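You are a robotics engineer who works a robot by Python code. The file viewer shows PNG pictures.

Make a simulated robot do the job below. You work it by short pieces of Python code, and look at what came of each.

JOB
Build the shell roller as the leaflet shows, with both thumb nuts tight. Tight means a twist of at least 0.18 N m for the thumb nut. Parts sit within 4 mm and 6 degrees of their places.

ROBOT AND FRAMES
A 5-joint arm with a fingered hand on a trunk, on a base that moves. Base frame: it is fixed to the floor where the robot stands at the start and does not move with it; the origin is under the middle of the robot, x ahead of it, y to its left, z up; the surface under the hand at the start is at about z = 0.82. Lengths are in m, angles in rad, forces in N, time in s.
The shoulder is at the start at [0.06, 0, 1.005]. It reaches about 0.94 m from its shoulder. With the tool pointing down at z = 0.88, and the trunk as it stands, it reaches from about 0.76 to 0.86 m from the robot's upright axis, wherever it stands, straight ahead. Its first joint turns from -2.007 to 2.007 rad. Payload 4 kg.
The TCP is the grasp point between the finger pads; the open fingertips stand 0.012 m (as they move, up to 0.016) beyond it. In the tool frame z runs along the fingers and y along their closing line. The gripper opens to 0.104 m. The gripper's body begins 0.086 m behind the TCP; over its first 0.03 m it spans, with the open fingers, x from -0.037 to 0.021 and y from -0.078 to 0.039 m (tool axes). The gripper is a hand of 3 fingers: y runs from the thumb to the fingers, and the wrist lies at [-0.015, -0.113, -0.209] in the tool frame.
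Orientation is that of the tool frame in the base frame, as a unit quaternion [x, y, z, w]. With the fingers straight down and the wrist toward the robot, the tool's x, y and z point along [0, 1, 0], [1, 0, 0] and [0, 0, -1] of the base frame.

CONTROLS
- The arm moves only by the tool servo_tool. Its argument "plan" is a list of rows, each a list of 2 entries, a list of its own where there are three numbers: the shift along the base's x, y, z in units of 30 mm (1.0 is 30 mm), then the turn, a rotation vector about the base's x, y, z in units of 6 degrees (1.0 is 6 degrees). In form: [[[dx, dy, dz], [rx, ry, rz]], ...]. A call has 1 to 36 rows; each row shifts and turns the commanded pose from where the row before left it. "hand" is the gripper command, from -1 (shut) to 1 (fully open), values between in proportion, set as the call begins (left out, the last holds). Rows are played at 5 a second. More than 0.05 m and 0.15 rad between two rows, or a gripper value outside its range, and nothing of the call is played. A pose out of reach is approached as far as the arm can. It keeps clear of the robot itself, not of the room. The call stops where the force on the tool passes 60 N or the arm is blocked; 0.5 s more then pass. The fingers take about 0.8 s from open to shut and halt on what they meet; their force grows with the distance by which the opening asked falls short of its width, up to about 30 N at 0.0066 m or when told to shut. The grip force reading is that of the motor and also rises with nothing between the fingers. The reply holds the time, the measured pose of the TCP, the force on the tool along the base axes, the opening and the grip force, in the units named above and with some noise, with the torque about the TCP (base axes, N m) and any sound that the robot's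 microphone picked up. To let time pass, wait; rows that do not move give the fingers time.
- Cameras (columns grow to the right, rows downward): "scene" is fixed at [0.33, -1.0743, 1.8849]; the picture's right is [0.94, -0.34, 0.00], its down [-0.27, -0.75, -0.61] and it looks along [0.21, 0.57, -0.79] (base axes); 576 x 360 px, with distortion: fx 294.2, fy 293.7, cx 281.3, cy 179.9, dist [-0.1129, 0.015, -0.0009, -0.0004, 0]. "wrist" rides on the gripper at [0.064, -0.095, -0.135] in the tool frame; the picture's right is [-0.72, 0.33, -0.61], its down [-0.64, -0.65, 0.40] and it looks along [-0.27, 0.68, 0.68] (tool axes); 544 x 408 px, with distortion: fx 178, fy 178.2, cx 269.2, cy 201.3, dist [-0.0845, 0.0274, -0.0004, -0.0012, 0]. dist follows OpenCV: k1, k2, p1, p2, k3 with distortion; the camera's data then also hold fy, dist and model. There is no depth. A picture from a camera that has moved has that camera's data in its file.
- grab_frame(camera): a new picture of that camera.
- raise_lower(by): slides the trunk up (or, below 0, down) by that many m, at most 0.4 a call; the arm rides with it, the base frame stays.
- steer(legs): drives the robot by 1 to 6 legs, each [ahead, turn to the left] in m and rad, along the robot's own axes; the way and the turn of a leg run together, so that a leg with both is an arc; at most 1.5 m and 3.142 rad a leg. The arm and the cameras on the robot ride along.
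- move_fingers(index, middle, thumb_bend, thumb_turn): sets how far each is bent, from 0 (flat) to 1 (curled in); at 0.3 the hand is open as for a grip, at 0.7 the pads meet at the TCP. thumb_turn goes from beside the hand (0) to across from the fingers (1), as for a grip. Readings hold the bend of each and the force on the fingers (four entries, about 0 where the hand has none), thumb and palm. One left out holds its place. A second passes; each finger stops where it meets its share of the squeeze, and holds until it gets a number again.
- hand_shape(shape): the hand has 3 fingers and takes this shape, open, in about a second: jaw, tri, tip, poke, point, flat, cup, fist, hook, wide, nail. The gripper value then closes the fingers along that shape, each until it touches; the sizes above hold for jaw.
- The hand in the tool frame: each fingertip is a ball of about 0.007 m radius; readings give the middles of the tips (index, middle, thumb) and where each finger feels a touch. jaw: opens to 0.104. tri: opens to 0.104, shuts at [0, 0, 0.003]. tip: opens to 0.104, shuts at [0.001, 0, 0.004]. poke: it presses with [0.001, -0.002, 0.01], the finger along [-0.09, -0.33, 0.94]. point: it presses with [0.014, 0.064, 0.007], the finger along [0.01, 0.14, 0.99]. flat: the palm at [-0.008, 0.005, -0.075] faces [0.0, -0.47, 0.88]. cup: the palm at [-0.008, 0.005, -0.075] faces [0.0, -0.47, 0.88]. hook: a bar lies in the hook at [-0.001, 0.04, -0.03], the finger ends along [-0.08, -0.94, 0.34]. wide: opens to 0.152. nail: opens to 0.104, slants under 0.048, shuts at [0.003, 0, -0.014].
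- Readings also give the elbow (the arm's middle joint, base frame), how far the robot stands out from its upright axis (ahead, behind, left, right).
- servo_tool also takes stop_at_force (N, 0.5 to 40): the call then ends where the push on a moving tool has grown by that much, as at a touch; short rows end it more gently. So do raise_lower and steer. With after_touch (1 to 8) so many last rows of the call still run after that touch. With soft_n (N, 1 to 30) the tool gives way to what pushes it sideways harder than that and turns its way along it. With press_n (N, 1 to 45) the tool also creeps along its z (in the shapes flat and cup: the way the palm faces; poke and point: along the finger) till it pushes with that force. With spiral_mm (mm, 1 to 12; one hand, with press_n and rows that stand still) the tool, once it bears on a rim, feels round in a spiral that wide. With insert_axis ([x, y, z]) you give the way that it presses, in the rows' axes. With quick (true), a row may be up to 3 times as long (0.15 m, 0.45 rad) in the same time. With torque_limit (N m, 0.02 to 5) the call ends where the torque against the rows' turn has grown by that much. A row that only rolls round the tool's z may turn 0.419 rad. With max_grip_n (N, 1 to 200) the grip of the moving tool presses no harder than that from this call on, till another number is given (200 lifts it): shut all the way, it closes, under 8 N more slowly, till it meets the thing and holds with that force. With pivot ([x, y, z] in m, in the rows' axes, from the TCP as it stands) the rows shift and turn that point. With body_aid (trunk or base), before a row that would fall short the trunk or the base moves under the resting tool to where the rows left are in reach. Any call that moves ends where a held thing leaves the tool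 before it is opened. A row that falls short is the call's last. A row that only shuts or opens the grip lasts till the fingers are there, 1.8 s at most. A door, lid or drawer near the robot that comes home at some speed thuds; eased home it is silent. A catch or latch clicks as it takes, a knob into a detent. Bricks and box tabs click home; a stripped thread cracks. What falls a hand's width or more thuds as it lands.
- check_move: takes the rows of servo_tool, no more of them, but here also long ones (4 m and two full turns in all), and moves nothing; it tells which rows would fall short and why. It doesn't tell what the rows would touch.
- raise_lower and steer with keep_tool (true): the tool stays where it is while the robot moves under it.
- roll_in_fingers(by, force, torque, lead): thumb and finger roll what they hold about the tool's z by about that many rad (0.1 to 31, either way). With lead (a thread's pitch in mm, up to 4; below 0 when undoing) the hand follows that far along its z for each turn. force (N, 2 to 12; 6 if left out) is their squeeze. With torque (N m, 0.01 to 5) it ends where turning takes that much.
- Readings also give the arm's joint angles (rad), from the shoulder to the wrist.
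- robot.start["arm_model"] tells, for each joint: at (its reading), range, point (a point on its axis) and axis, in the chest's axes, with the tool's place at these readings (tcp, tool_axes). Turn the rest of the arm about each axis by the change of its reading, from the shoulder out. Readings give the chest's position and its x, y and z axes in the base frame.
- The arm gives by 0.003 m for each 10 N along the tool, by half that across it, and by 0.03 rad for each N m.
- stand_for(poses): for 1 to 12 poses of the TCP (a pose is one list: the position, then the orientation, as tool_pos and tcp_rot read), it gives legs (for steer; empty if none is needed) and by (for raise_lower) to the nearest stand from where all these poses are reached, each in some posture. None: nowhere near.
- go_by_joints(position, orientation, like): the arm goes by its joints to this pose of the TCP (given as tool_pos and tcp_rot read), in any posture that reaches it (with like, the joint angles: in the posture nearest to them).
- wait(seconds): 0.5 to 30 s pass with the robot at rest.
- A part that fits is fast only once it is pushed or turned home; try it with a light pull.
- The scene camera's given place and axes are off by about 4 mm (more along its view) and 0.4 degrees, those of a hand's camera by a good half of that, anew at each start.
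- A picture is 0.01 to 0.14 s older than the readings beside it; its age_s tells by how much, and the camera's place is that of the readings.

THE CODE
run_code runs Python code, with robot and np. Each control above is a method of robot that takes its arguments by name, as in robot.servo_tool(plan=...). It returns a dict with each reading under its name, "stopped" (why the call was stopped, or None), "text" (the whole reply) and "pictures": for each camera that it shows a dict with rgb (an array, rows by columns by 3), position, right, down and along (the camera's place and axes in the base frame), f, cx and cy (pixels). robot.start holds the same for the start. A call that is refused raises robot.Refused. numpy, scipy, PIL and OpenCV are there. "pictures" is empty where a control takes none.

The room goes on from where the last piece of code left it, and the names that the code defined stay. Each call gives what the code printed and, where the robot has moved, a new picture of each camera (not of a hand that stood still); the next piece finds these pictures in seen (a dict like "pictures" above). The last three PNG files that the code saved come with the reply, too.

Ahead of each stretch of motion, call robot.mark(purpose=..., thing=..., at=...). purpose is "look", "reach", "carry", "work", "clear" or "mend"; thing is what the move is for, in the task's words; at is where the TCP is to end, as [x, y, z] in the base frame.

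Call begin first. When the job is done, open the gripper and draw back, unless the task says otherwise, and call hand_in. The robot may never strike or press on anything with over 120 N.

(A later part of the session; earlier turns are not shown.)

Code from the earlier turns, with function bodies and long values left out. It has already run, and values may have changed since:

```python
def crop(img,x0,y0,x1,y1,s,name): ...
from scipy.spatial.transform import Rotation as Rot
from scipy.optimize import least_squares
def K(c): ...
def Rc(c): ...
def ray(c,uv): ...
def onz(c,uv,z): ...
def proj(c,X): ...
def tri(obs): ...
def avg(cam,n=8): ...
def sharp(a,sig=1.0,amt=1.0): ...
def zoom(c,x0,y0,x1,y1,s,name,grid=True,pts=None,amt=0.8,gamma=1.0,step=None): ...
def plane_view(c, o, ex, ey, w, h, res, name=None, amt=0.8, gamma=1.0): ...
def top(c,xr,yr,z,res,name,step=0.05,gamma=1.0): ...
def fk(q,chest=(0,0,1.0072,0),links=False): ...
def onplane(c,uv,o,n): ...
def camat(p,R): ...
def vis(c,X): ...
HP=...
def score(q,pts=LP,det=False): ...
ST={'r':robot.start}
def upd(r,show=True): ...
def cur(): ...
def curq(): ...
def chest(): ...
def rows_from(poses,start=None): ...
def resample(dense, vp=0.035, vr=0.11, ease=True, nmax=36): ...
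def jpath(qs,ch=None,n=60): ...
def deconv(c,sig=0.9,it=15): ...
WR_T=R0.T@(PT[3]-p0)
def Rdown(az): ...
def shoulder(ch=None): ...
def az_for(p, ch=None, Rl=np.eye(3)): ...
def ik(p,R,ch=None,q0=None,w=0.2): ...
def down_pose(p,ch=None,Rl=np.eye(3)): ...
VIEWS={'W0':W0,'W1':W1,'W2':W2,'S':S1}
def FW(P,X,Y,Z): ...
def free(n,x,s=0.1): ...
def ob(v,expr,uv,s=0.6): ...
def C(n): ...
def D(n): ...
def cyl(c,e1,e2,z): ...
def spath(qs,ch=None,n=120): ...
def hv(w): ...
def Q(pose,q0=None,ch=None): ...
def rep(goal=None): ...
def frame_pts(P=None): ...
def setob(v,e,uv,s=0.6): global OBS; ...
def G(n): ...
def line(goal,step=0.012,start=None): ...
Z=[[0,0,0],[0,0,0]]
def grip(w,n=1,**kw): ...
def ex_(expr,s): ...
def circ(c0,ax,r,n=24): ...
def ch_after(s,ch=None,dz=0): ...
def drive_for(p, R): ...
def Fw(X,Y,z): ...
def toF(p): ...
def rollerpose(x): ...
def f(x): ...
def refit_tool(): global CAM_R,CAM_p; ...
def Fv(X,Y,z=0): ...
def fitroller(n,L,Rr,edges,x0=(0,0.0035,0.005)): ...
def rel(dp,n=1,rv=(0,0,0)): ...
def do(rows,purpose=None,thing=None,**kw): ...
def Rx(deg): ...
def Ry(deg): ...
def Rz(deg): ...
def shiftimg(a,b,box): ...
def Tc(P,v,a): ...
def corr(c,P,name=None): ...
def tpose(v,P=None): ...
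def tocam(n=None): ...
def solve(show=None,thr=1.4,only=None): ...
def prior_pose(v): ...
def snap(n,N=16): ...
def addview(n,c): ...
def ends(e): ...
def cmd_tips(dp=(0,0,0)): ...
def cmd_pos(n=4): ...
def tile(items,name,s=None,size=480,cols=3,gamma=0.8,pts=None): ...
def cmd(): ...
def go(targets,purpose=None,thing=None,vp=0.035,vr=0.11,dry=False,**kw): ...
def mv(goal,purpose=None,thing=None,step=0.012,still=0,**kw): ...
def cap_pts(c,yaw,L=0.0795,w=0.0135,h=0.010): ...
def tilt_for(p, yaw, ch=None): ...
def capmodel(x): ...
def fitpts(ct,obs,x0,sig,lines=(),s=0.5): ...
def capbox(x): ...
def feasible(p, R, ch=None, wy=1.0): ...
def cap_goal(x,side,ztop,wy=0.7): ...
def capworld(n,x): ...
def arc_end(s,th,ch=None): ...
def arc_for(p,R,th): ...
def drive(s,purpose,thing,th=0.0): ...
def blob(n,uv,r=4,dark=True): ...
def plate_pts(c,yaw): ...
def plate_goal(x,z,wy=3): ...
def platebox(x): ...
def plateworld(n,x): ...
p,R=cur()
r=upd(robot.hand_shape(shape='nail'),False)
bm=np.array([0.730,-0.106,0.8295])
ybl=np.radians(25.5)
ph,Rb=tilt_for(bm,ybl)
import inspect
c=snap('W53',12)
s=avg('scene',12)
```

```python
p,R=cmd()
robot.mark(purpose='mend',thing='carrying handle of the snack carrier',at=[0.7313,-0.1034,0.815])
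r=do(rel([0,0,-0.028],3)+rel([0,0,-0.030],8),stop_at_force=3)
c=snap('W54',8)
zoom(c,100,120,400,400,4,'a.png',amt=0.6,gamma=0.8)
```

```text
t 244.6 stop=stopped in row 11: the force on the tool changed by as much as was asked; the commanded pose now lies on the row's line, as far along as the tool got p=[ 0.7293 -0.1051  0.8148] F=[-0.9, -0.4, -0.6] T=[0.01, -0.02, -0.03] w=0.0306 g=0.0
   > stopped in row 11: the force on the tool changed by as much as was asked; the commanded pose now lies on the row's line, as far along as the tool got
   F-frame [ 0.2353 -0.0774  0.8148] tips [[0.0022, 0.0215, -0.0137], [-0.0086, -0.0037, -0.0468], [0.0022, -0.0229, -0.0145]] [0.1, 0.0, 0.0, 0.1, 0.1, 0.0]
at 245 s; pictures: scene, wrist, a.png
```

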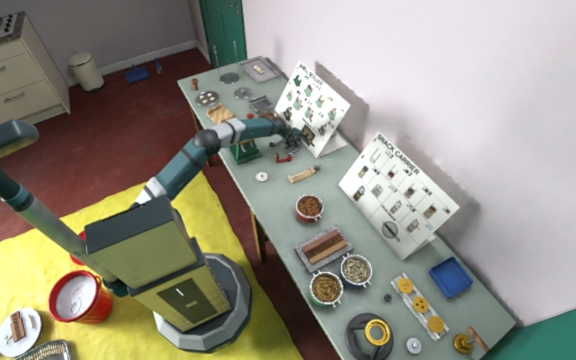

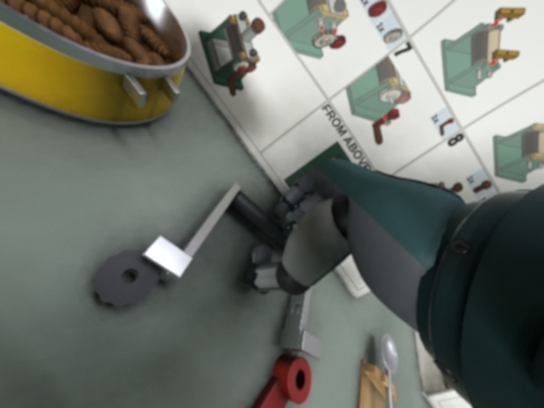

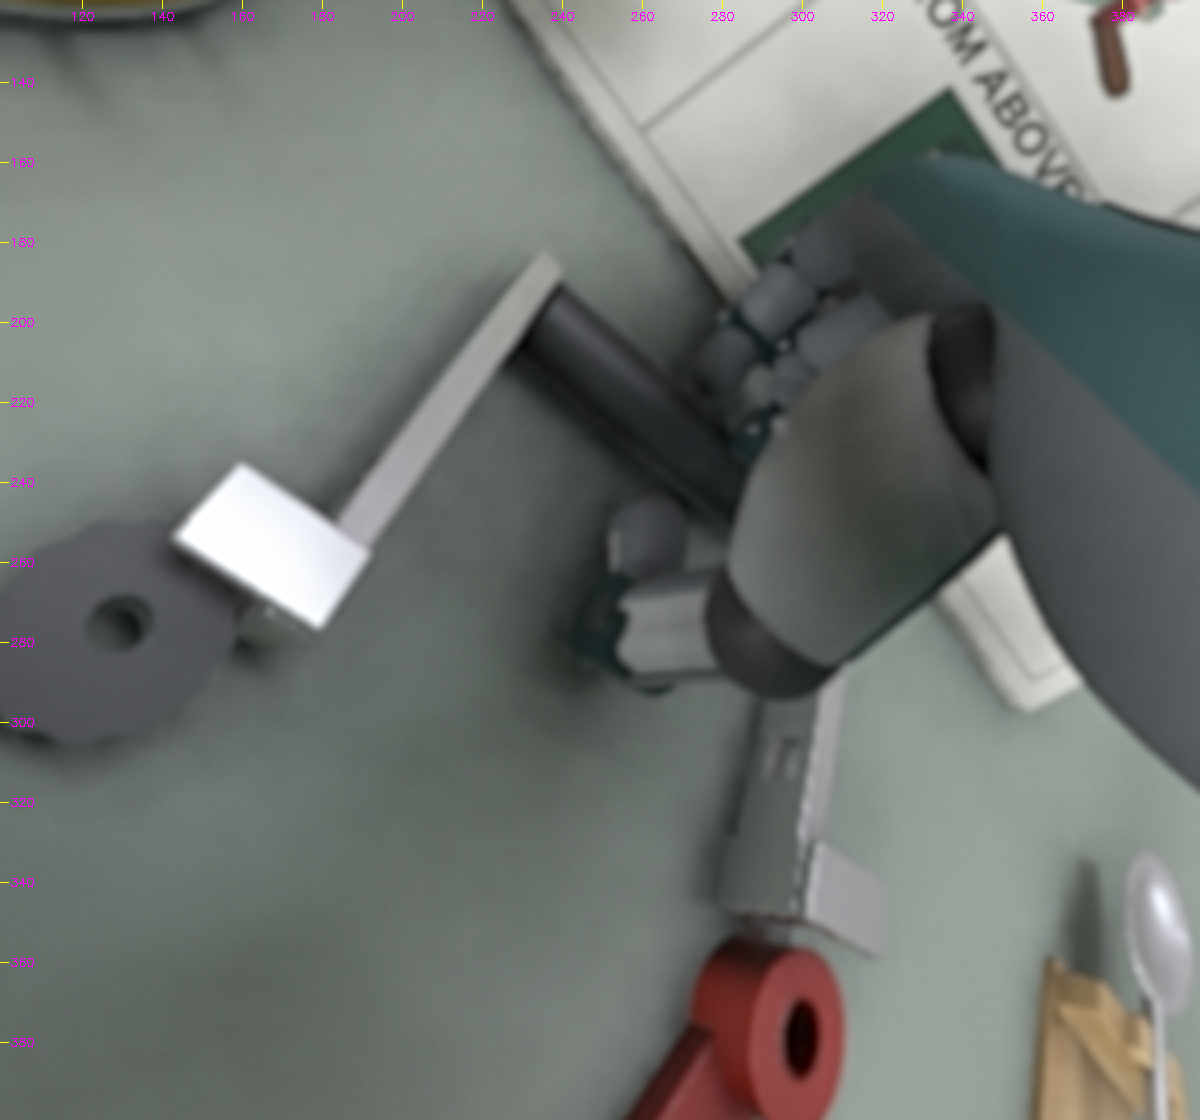

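```python
r=grip(0.004,3,max_grip_n=5,press_n=3)
c=snap('W55',8)
zoom(c,100,120,400,400,4,'a.png',amt=0.6,gamma=0.8)
```

```text
t 246.7 stop=None p=[ 0.7295 -0.1052  0.8136] F=[-0.5, -0.7, 1.9] T=[0.07, 0.0, -0.01] w=0.0133 g=5.4
   > mean force: [-0.7, -0.9, 3.13]
   > touch: [[0.0037, 0.0101, -0.0125], -, [0.0034, -0.0097, -0.0164]]
[[0.0034, 0.0126, -0.0142], [-0.0083, -0.0046, -0.0555], [0.003, -0.0159, -0.0151]] [6.6, 0.0, 0.0, 0.1, 5.7, 0.0]
at 247 s; pictures: scene, wrist, a.png
```

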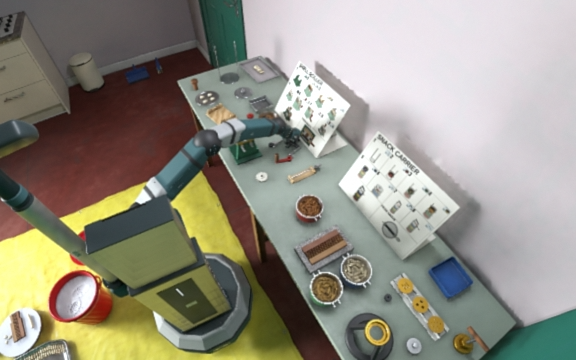

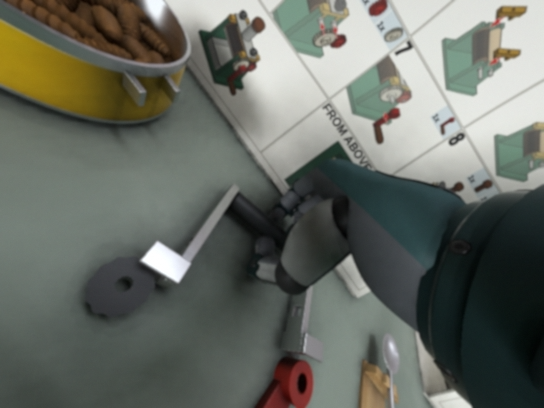

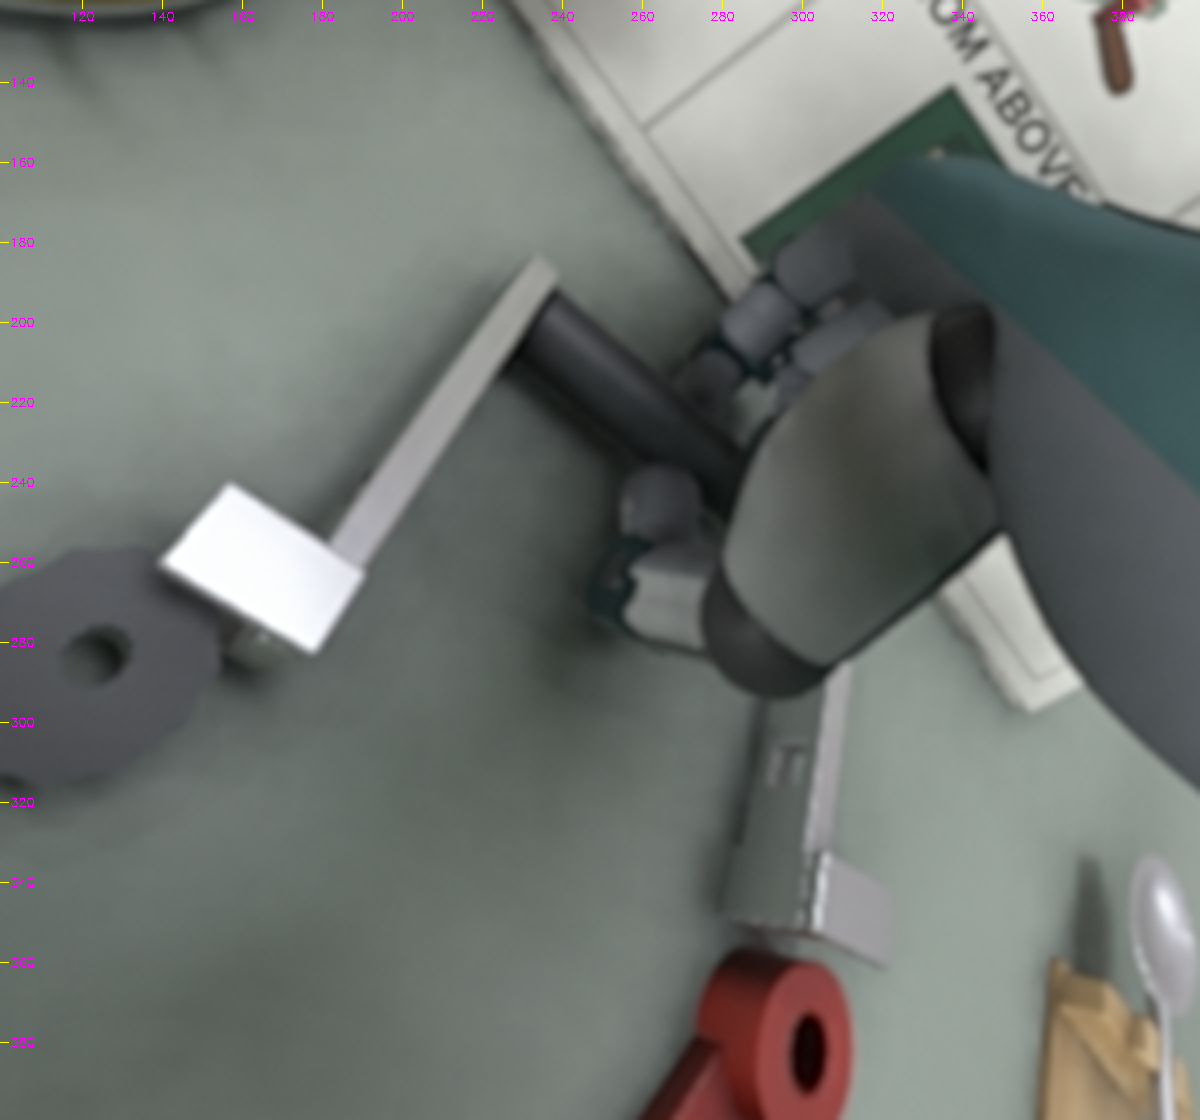

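```python
r=do(rel([0.0,0,0.04],5)+[Z]*2,'mend','carrying handle of the snack carrier')
c=snap('W56',8)
zoom(c,100,120,400,400,4,'a.png',amt=0.6,gamma=0.8)
s=avg('scene',8)
zoom(s,250,100,340,180,10,'b.png',amt=0.6,gamma=0.8)
```

```text
t 248.2 stop=None p=[ 0.7284 -0.1068  0.8506] F=[0.7, 0.2, -1.3] T=[0.0, -0.07, -0.02] w=0.0127 g=4.9
   > mean force: [-0.06, 0.02, -1.2]
   > touch: [[0.0034, 0.0076, -0.0135], -, [0.0033, -0.0101, -0.0151]]
   F-frame [ 0.2342 -0.079   0.8506] tips [[0.0021, 0.0129, -0.0135], [-0.0083, -0.0046, -0.0555], [0.001, -0.0157, -0.0153]] [4.6, 0.0, 0.0, 0.0, 4.7, 0.0]
at 248 s; pictures: scene, wrist, a.png, b.png
```

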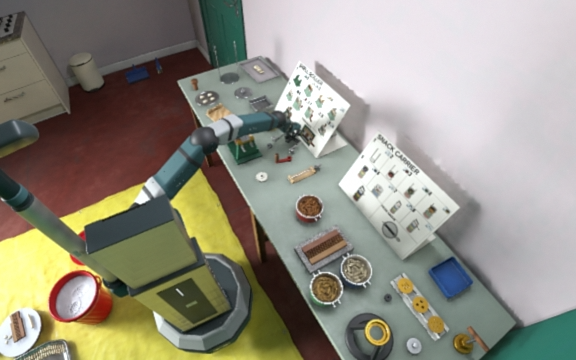

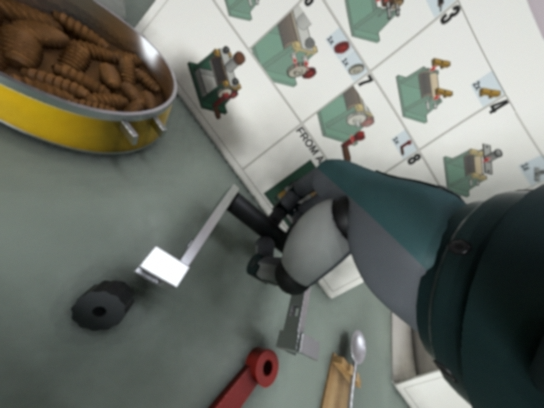

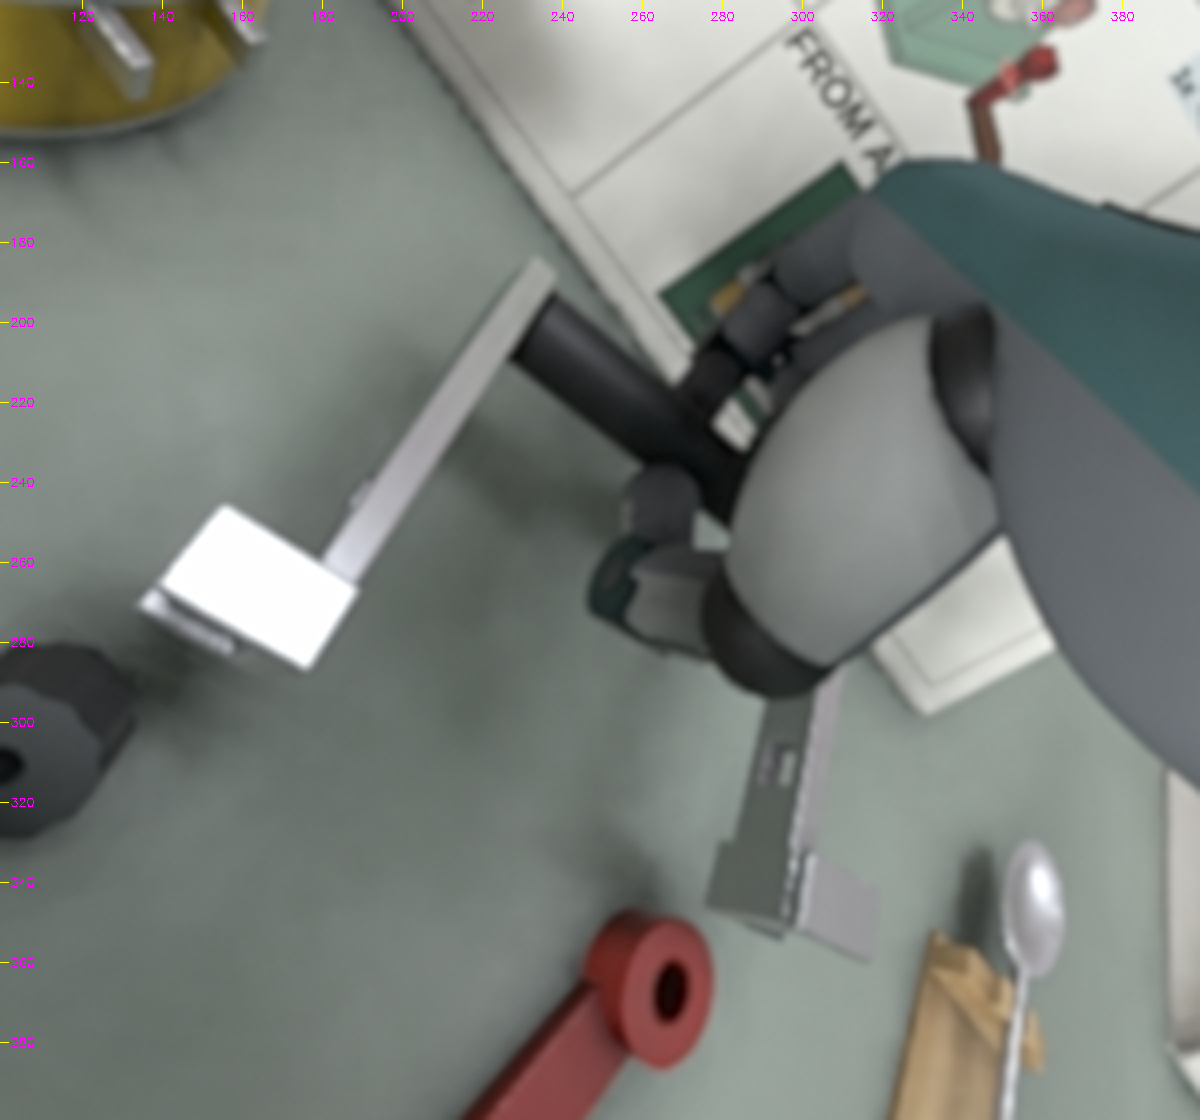

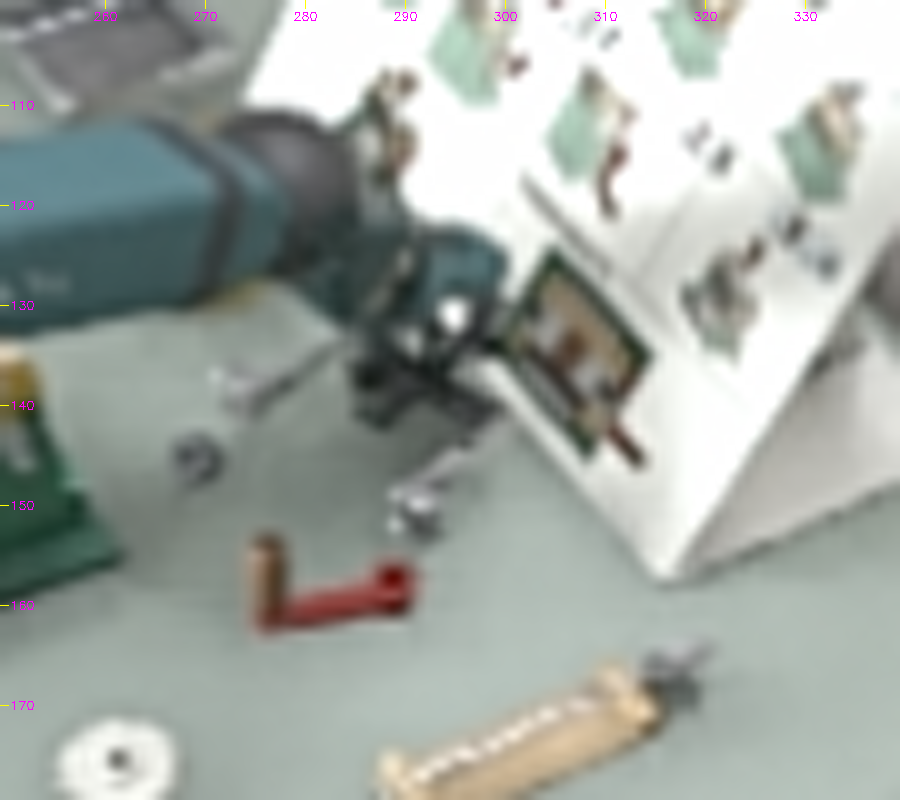

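```python
print(HP.shape); print(HP.round(3)[:80])
c=C('W56')
top(c,(0.52,0.80),(-0.26,0.02),0.834,0.0003,'a.png',0.02,0.8)
print('nut',onz(c,(101,311),0.834),'hub',onz(c,(267,367),0.840))
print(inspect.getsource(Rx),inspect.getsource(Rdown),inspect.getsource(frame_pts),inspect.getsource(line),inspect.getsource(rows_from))
```

```text
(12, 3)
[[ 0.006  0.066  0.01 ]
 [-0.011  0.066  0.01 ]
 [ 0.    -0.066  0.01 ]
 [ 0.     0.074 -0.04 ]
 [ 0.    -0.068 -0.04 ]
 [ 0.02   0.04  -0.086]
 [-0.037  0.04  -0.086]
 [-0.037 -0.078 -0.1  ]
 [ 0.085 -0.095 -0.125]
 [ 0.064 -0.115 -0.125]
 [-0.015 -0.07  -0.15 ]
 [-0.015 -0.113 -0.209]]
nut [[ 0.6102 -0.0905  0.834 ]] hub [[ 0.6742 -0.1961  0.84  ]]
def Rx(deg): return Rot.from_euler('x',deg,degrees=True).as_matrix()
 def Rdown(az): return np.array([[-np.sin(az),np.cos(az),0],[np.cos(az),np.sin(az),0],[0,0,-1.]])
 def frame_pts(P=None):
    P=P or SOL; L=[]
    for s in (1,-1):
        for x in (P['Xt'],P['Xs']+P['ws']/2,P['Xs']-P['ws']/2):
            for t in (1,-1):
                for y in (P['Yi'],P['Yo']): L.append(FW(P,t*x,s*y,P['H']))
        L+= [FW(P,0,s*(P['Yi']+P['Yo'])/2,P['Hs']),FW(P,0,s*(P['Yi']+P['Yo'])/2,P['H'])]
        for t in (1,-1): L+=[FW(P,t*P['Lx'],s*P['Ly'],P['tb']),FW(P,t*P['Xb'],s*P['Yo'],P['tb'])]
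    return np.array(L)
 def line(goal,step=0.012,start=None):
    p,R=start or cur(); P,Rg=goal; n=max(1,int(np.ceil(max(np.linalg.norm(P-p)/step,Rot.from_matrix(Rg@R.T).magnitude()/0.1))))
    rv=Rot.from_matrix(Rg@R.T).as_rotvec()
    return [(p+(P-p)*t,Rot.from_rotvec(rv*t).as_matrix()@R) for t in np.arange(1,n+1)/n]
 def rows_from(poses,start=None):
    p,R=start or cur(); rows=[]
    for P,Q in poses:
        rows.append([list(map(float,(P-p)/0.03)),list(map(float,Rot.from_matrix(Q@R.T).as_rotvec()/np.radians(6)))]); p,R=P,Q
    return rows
at 248 s; pictures: a.png
```

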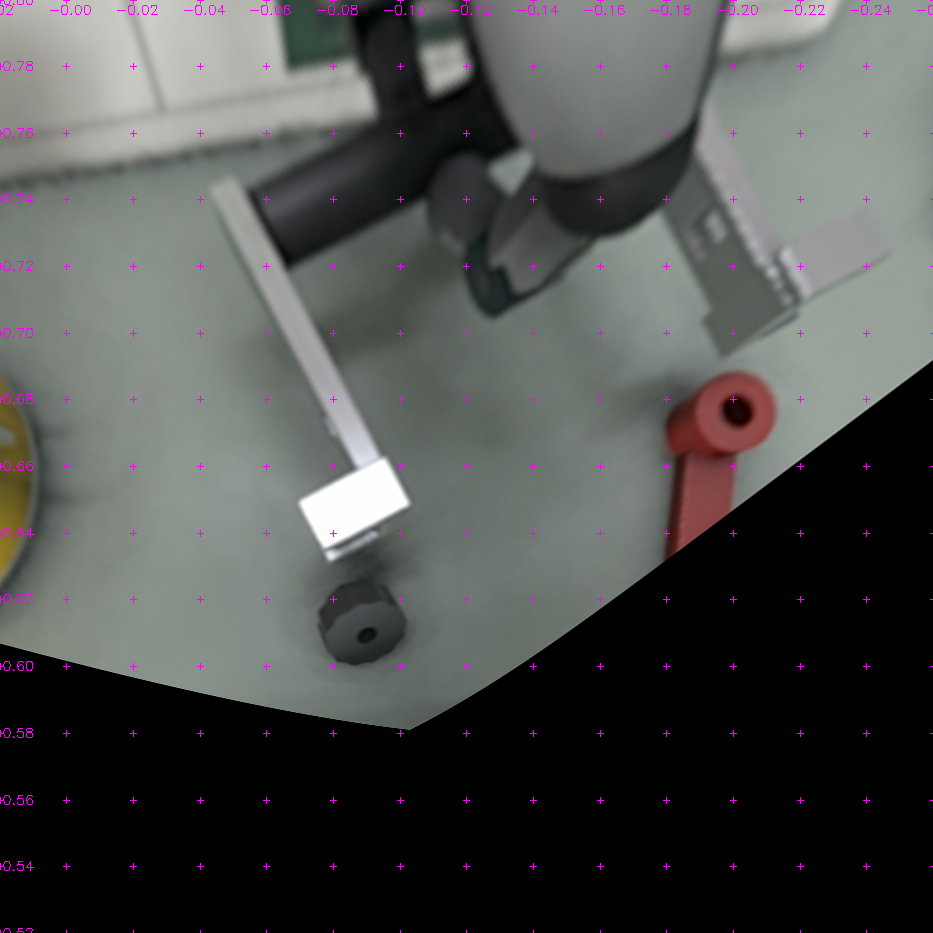

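```python
c=snap('W57',16)
print(list(VIEWS.keys()))
N1=np.array([0.612,-0.088,0.830])
tile([('W52',[0.626,-0.081,0.83],35),('W55',[0.622,-0.083,0.83],45),('W57',N1,35),('W48',G('n1'),30),('W49',[0.626,-0.081,0.83],30),('W1',G('n1'),20)],'a.png',size=400,gamma=0.6)
s=avg('scene',24)
zoom(s,255,130,295,165,24,'b.png',amt=1.0,gamma=0.7)
```

```text
['W0', 'W1', 'W2', 'S', 'W3', 'W4', 'W5', 'W6', 'W7', 'W8', 'W9', 'W10', 'W11', 'W12', 'W13', 'W14', 'W15', 'W16', 'W17', 'W18', 'W19', 'W20', 'W21', 'W22', 'W23', 'W24', 'S5', 'W25', 'W26', 'W27', 'W28', 'W29', 'W30', 'W31', 'W32', 'W33', 'W34', 'W35', 'W36', 'W37', 'W38', 'W39', 'W40', 'W41', 'W42', 'W43', 'W44', 'W45', 'W46', 'W47', 'W48', 'S6', 'W49', 'W50', 'W51', 'W52', 'W53', 'W54', 'W55', 'W56', 'W57']
at 248 s; pictures: a.png, b.png
```

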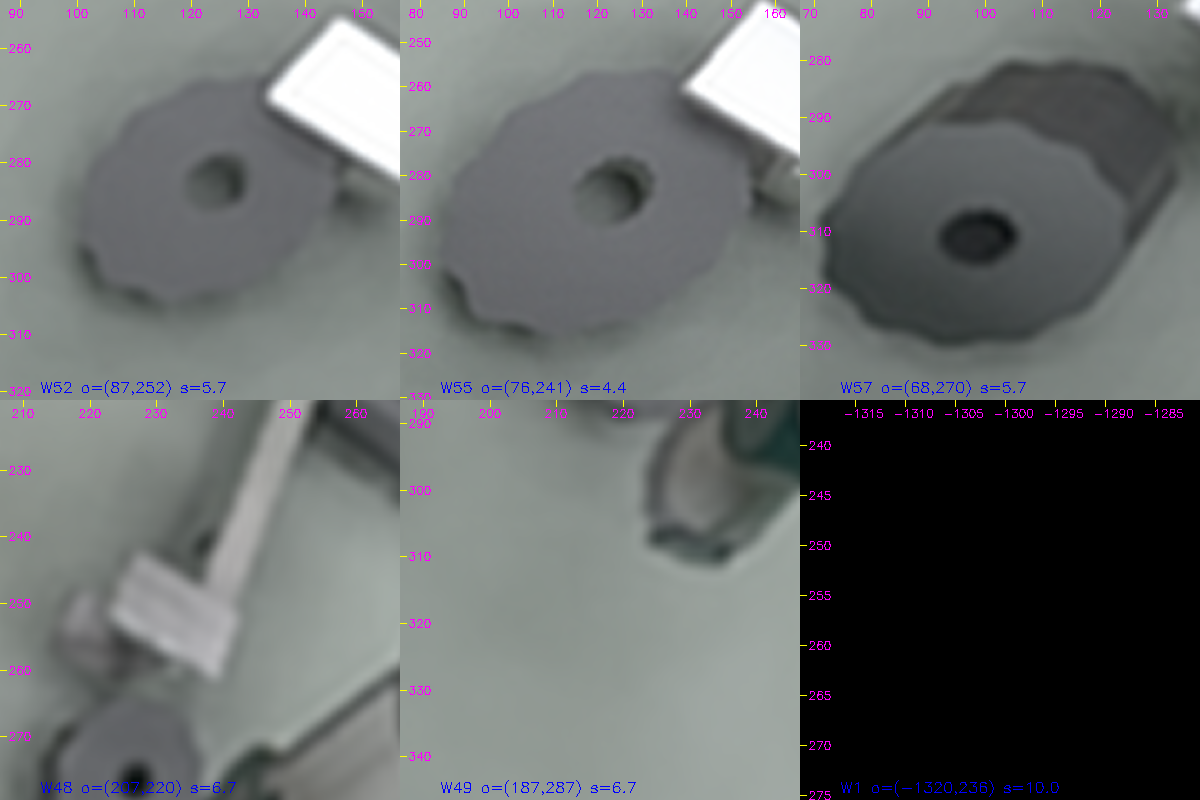

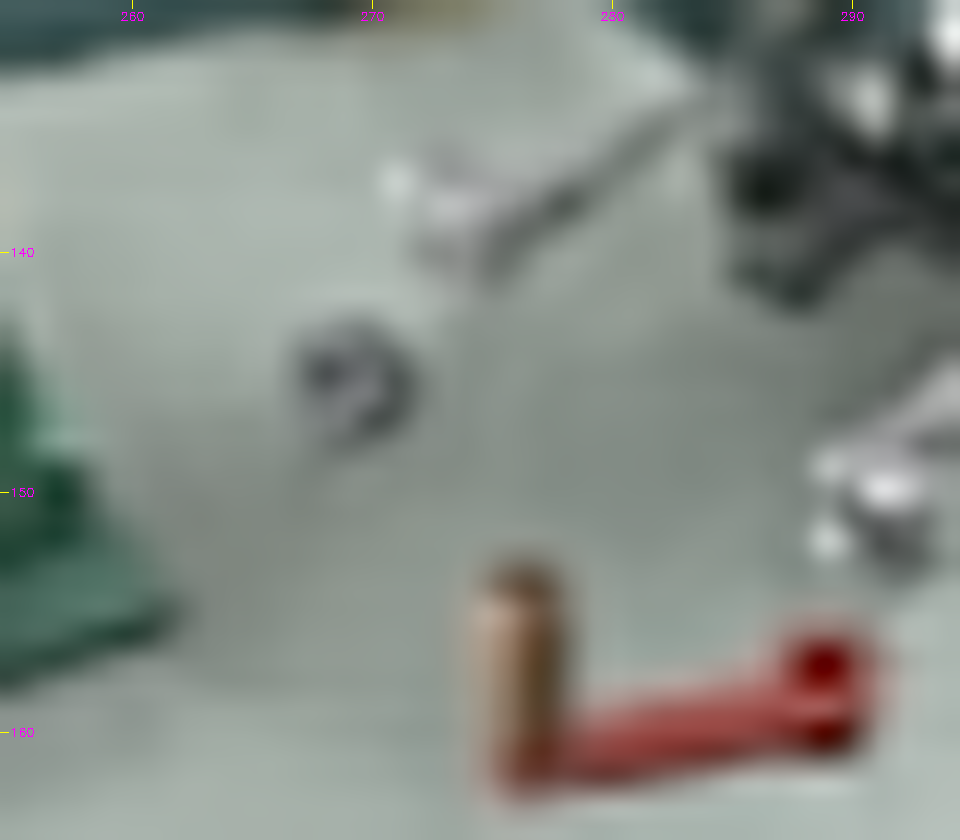

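```python
BT=np.array([0.002,-0.0014,-0.0144])
def bail_pose(B,t):
    B=np.array(B,float); p=B.copy()
    for i in range(6):
        R=Rdown(az_for(p,None,Rx(-t)))@Rx(-t); p=B-R@BT
    return p,R
p,R=cur(); B0=p+R@BT; print('bar',B0)
P=bail_pose([0.752,-0.094,0.864],35); print(P, 'wrist',P[0]+P[1]@WR_T, 'yaw',np.degrees(np.arctan2(-P[1][0,0],P[1][1,0])))
print((P[0]+HP@P[1].T).round(3))
poses=[bail_pose(B0+(np.array([0.752,-0.094,0.864])-B0)*min(1,k/4),35*k/8) for k in range(1,9)]
print(robot.check_move(plan=rows_from(poses,cmd()))['text'])
```

```text
bar [ 0.7261 -0.1053  0.865 ]
(array([ 0.7614, -0.092 ,  0.853 ]), array([[-0.4042,  0.7493,  0.5246],
       [ 0.9147,  0.3311,  0.2318],
       [ 0.    ,  0.5736, -0.8192]])) wrist [ 0.5728 -0.1918  0.9593] yaw 23.837984143228926
[[ 0.814 -0.062  0.883]
 [ 0.821 -0.078  0.883]
 [ 0.717 -0.112  0.807]
 [ 0.796 -0.077  0.928]
 [ 0.689 -0.124  0.847]
 [ 0.738 -0.08   0.946]
 [ 0.761 -0.133  0.946]
 [ 0.665 -0.175  0.89 ]
 [ 0.59  -0.075  0.901]
 [ 0.584 -0.101  0.889]
 [ 0.636 -0.164  0.936]
 [ 0.573 -0.192  0.959]]
every row is in reach
fingertips at the last pose, as now bent (base frame): [[0.763, -0.088, 0.871], [0.733, -0.115, 0.897], [0.741, -0.099, 0.856]]
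at 248 s; pictures: scene, wrist
```

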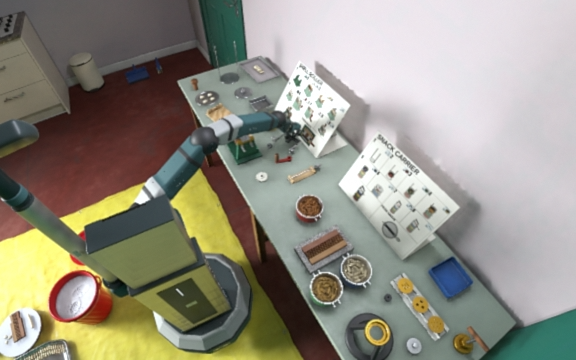

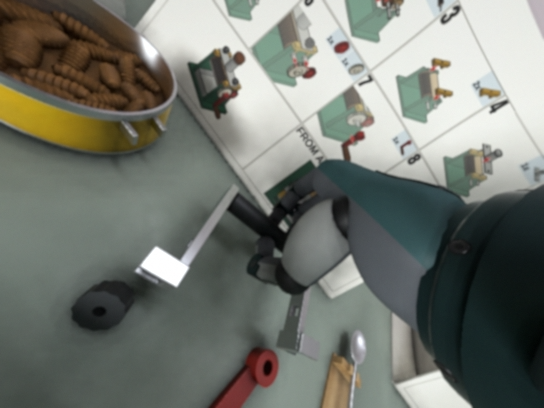

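```python
robot.mark(purpose='mend',thing='carrying handle of the snack carrier',at=list(map(float,poses[-1][0])))
r=do(rows_from(poses,cmd())+[Z]*2)
c=snap('W58',8)
zoom(c,60,120,400,400,3,'a.png',amt=0.6,gamma=0.8)
s=avg('scene',12)
zoom(s,250,100,340,180,10,'b.png',amt=0.6,gamma=0.8)
```

```text
t 250.5 stop=None p=[ 0.7612 -0.0937  0.8523] F=[-0.2, 0.2, -0.5] T=[0.01, 0.01, 0.02] w=0.0124 g=5.2
   > mean force: [0.09, 0.06, 0.35]
   > touch: [[0.0029, 0.0085, -0.0137], -, [0.0027, -0.0103, -0.0148]]
   F-frame [ 0.2683 -0.0697  0.8523] tips [[0.0035, 0.0121, -0.013], [-0.008, -0.0028, -0.0569], [0.0031, -0.0162, -0.0142]] [5.4, 0.0, 0.1, 0.0, 5.5, 0.1]
at 251 s; pictures: scene, wrist, a.png, b.png
```

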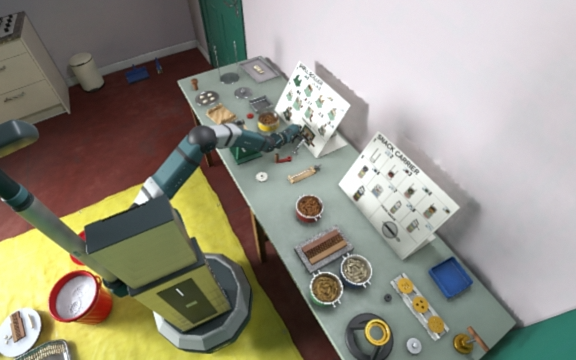

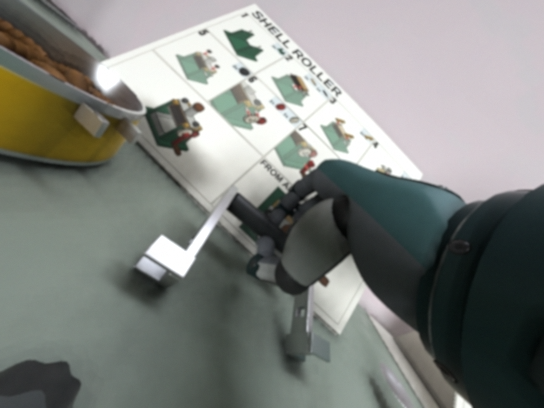

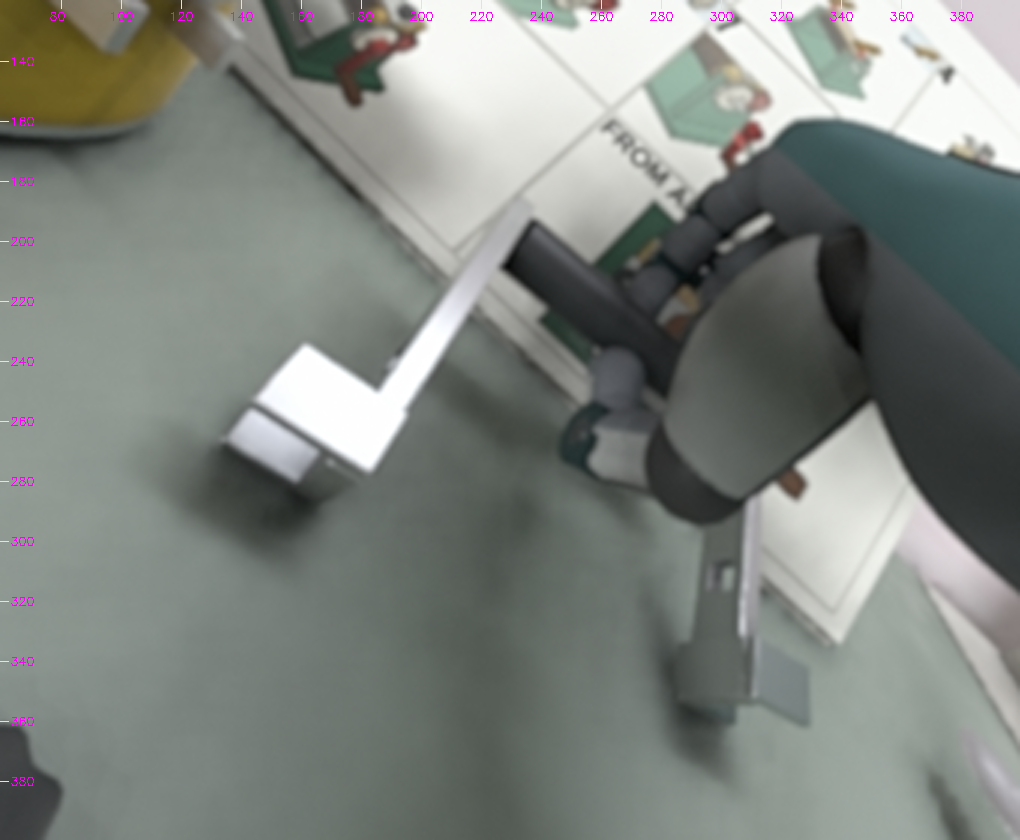

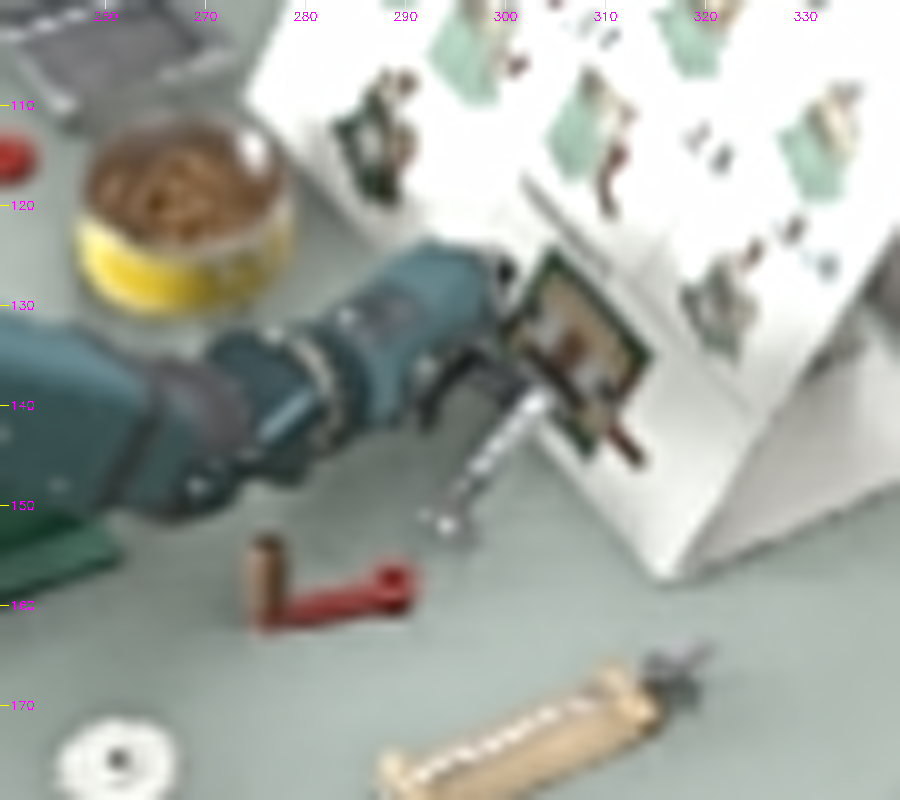

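```python
r=do([Z]*2+rel([0.002,0.001,0.022],7)+[Z]*2,'mend','carrying handle of the snack carrier',max_grip_n=2)
c=snap('W59',8)
zoom(c,60,120,400,400,3,'a.png',amt=0.6,gamma=0.8)
s=avg('scene',12)
zoom(s,250,100,340,180,10,'b.png',amt=0.6,gamma=0.8)
```

```text
t 252.8 stop=None p=[ 0.7639 -0.0927  0.8744] F=[0.5, -0.4, -1.0] T=[0.01, -0.02, 0.0] w=0.0141 g=2.1
   > mean force: [-0.1, 0.4, -0.77]
   > touch: [[0.0029, 0.0072, -0.014], -, [0.003, -0.0113, -0.0146]]
   F-frame [ 0.2711 -0.069   0.8744] tips [[0.0032, 0.0116, -0.0139], [-0.0091, -0.0037, -0.0517], [0.0033, -0.0184, -0.0154]] [1.8, 0.1, 0.0, 0.1, 2.2, 0.1]
at 253 s; pictures: scene, wrist, a.png, b.png
```

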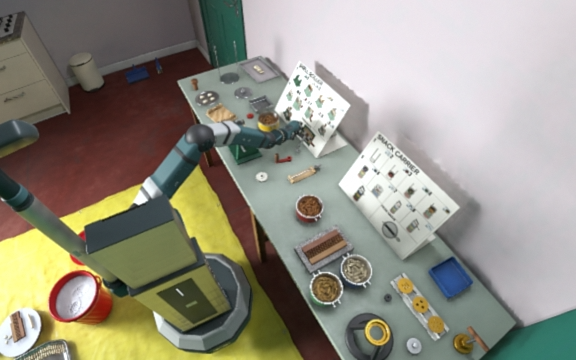

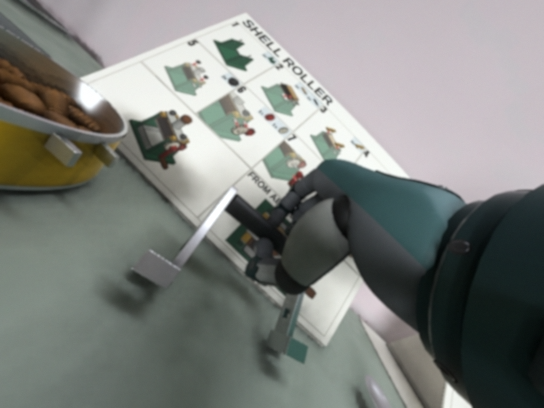

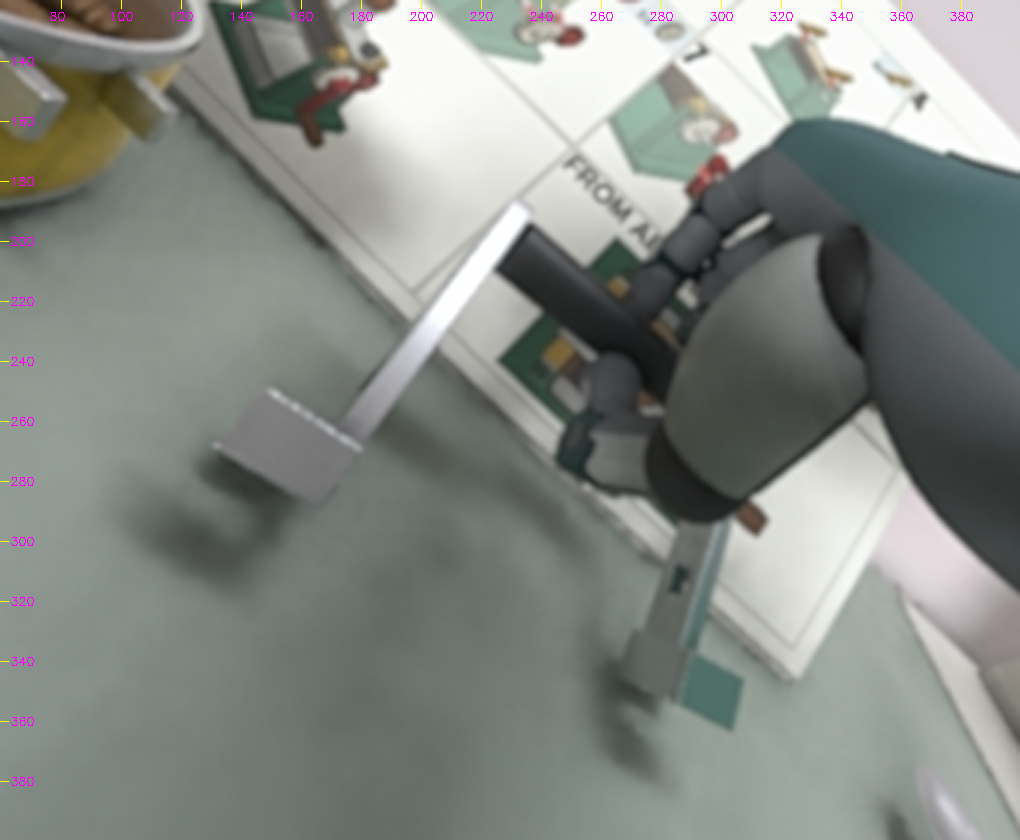

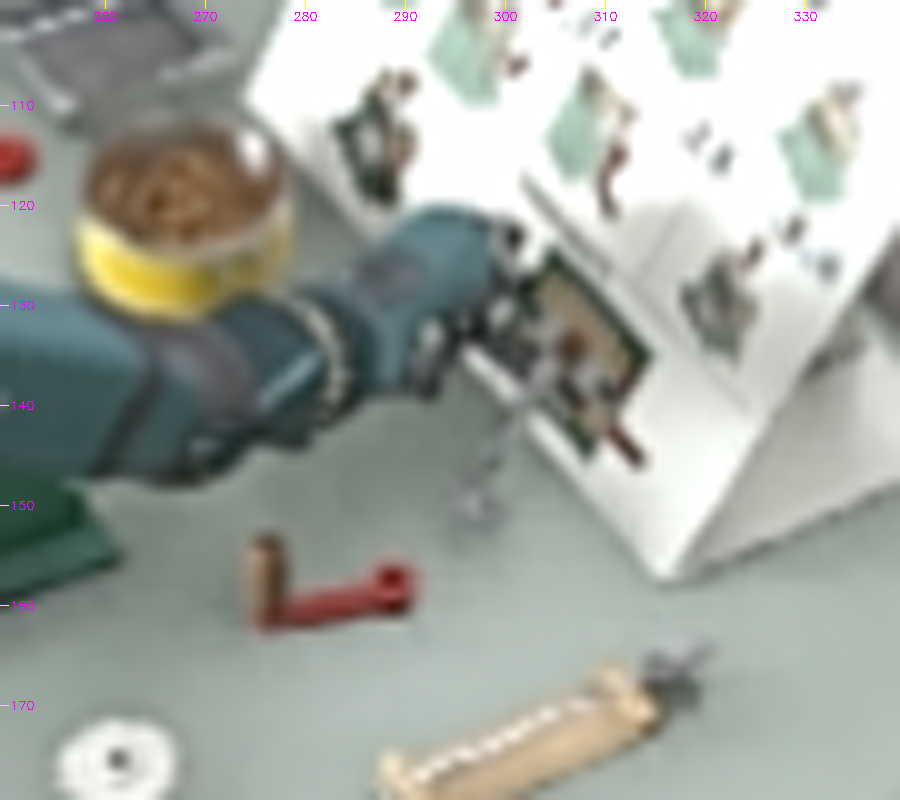

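```python
def toolray(n,uv):
    c=C(n); p,R=tpose(n); d=np.array(ray(c,uv)).reshape(-1,3)[0]; return R.T@(np.array(c['position'])-p),R.T@d,p,R
def foot(n,uv,x):
    o,d,p,R=toolray(n,uv); X=o+d*(x-o[0])/d[0]; return X,p+R@X
# W55: flat, corners on z=0.849
for uv in [(157,240),(190,263),(178,283),(139.5,260),(305,332),(321,341),(321,361),(303,352)]:
    X=onz(C('W55'),uv,0.849)[0]; p,R=tpose('W55'); print(uv,X,R.T@(X-p))
```

```text
(157, 240) [ 0.6407 -0.0722  0.849 ] [ 0.0673 -0.0659 -0.037 ]
(190, 263) [ 0.649  -0.0898  0.849 ] [ 0.0478 -0.0659 -0.0366]
(178, 283) [ 0.6399 -0.095   0.849 ] [ 0.0471 -0.0764 -0.0366]
(139.5, 260) [ 0.6309 -0.0772  0.849 ] [ 0.067  -0.0769 -0.037 ]
(305, 332) [ 0.6902 -0.1701  0.849 ] [-0.0423 -0.0633 -0.0347]
(321, 341) [ 0.6984 -0.1859  0.849 ] [-0.0601 -0.0627 -0.0343]
(321, 361) [ 0.6897 -0.193   0.849 ] [-0.0628 -0.0736 -0.0343]
(303, 352) [ 0.6809 -0.1762  0.849 ] [-0.0439 -0.0743 -0.0347]
at 253 s; pictures: none, as the robot has not moved
```

```python
def bail_angle(n,uvs):
    out=[]
    tp=np.array(VIEWS[n]['st']['fingertips']); b=(tp[0]+tp[2])/2; p,R=tpose(n)
    ref=[(0.0672,-0.0659,-0.037),(0.0475,-0.0659,-0.0366),(0.0475,-0.0764,-0.0366),(0.0672,-0.0769,-0.037)]
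    for uv,rf in zip(uvs,ref):
        if uv is None: continue
        X,Xw=foot(n,uv,rf[0]); a0=np.degrees(np.arctan2(rf[2]+0.0146,-(rf[1]+0.0016))); a=np.degrees(np.arctan2(X[2]-b[2],-(X[1]-b[1])))
        print(X,Xw,'len',np.hypot(X[2]-b[2],X[1]-b[1]).round(4),np.hypot(rf[2]+0.0146,rf[1]+0.0016).round(4),'rho',(a-a0).round(1))
    print('hand pitch',np.degrees(np.arcsin(R[2,1])),'bar',p+R@b)
bail_angle('W58',[(161.5,234),(194,256),(183,277),(144.5,253)])
bail_angle('W59',[(149.5,249.5),(180,269.5),(165,287.5),(131,268.5)])
```

```text
[ 0.0672 -0.0649 -0.045 ] [ 0.6616 -0.0639  0.8519] len 0.0703 0.0681 rho -7.3
[ 0.0475 -0.0604 -0.0317] [ 0.6799 -0.0774  0.8437] len 0.0611 0.068 rho 1.6
[ 0.0475 -0.074  -0.0413] [ 0.6647 -0.0842  0.8437] len 0.0771 0.078 rho -4.7
[ 0.0672 -0.0744 -0.0416] [ 0.6562 -0.0664  0.8436] len 0.0776 0.0786 rho -4.6
hand pitch 35.131007787484805 bar [ 0.751  -0.0941  0.8627]
[ 0.0672 -0.0694 -0.0291] [ 0.6693 -0.0608  0.8583] len 0.0676 0.0681 rho 6.9
[ 0.0475 -0.0667 -0.0172] [ 0.6856 -0.0751  0.8502] len 0.0633 0.068 rho 16.6
[ 0.0475 -0.0774 -0.0099] [ 0.6815 -0.077   0.8381] len 0.0741 0.078 rho 20.1
[ 0.0672 -0.0813 -0.0367] [ 0.6564 -0.0665  0.8577] len 0.0809 0.0786 rho 0.7
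hand pitch 35.165343679557374 bar [ 0.7521 -0.094   0.8847]
at 253 s; pictures: none, as the robot has not moved
```

```python
REF=np.array([(0.0672,-0.0659,-0.037),(0.0475,-0.0659,-0.0366),(0.0471,-0.0764,-0.0366),(0.0672,-0.0769,-0.037),(-0.0423,-0.0633,-0.0347),(-0.0611,-0.0627,-0.0343),(-0.0618,-0.0736,-0.0343),(-0.0429,-0.0743,-0.0347)])
p55,R55=tpose('W55'); b55=np.array([0.0032,-0.0016,-0.0146])
def bail_fit(n,uvs,rho0=0):
    tp=np.array(VIEWS[n]['st']['fingertips']); b=(tp[0]+tp[2])/2; p,R=tpose(n); c=C(n)
    idx=[i for i,u in enumerate(uvs) if u is not None]; U=np.array([uvs[i] for i in idx],float)
    def pts(x): return p+(b+x[3:6]+(REF-b55)@Rot.from_rotvec(x[:3]).as_matrix().T)@R.T
    r=least_squares(lambda x:np.r_[(proj(c,pts(x)[idx])-U).ravel(),x[3:6]/0.002],np.r_[-np.radians(rho0),0,0,0,0,0])
    Rw=R@Rot.from_rotvec(r.x[:3]).as_matrix()@R55.T
    leg=R55@(REF[[2,3,6,7]].mean(0)-REF[[0,1,4,5]].mean(0)); 
    legw=Rw@np.array([-np.cos(0.445),-np.sin(0.445),0.07]); legw/=np.linalg.norm(legw)
    print('rot',np.degrees(r.x[:3]).round(1),'shift',r.x[3:].round(4),'rms',np.sqrt(np.mean(r.fun**2)).round(2),'beta',np.degrees(np.arcsin(-legw[2])).round(1),'bar',(p+R@(b+r.x[3:])).round(4)); print(pts(r.x).round(3))
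bail_fit('W58',[(161.5,234),(194,256),(183,277),(144.5,253),(313,333),(329,341),(328.5,361.5),(310,353)])
bail_fit('W59',[(149.5,249.5),(180,269.5),(165,287.5),(131,268.5),(291,336),(307.5,346),(303,362.5),(285,353)],15)
```

```text
rot [ 4.8 -1.6  1. ] shift [-0.0016 -0.0001 -0.0006] rms 0.84 beta 26.3 bar [ 0.7512 -0.0957  0.8631]
[[ 0.665 -0.062  0.849]
 [ 0.673 -0.08   0.849]
 [ 0.665 -0.084  0.844]
 [ 0.656 -0.066  0.843]
 [ 0.71  -0.162  0.85 ]
 [ 0.718 -0.179  0.85 ]
 [ 0.709 -0.183  0.845]
 [ 0.701 -0.166  0.845]]
rot [-11.6  -1.1   0.9] shift [-0.0006  0.0016 -0.0001] rms 0.62 beta 42.7 bar [ 0.7535 -0.0941  0.8857]
[[ 0.673 -0.058  0.854]
 [ 0.681 -0.076  0.854]
 [ 0.675 -0.079  0.846]
 [ 0.666 -0.061  0.846]
 [ 0.718 -0.158  0.855]
 [ 0.726 -0.175  0.855]
 [ 0.72  -0.179  0.847]
 [ 0.712 -0.162  0.847]]
at 253 s; pictures: none, as the robot has not moved
```

```python
r=do([Z]*2+rel([0.009,0.004,0.010],5)+[Z]*3,'mend','carrying handle of the snack carrier',max_grip_n=1.3)
c=snap('W60',8)
zoom(c,60,120,400,400,3,'a.png',amt=0.6,gamma=0.8)
```

```text
t 254.8 stop=stopped in row 8: the held thing left the tool; the commanded pose is now the measured one p=[ 0.7732 -0.0883  0.8859] F=[0.2, -0.7, -0.1] T=[-0.01, 0.02, -0.01] w=0.0088 g=1.1
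   > stopped in row 8: the held thing left the tool; the commanded pose is now the measured one
   F-frame [ 0.2808 -0.0657  0.8859] tips [[0.0035, 0.0101, -0.0131], [-0.0089, -0.0043, -0.0469], [0.0026, -0.0118, -0.015]] [0.1, 0.0, 0.1, 0.0, 0.1, 0.0]
at 255 s; pictures: scene, wrist, a.png
```

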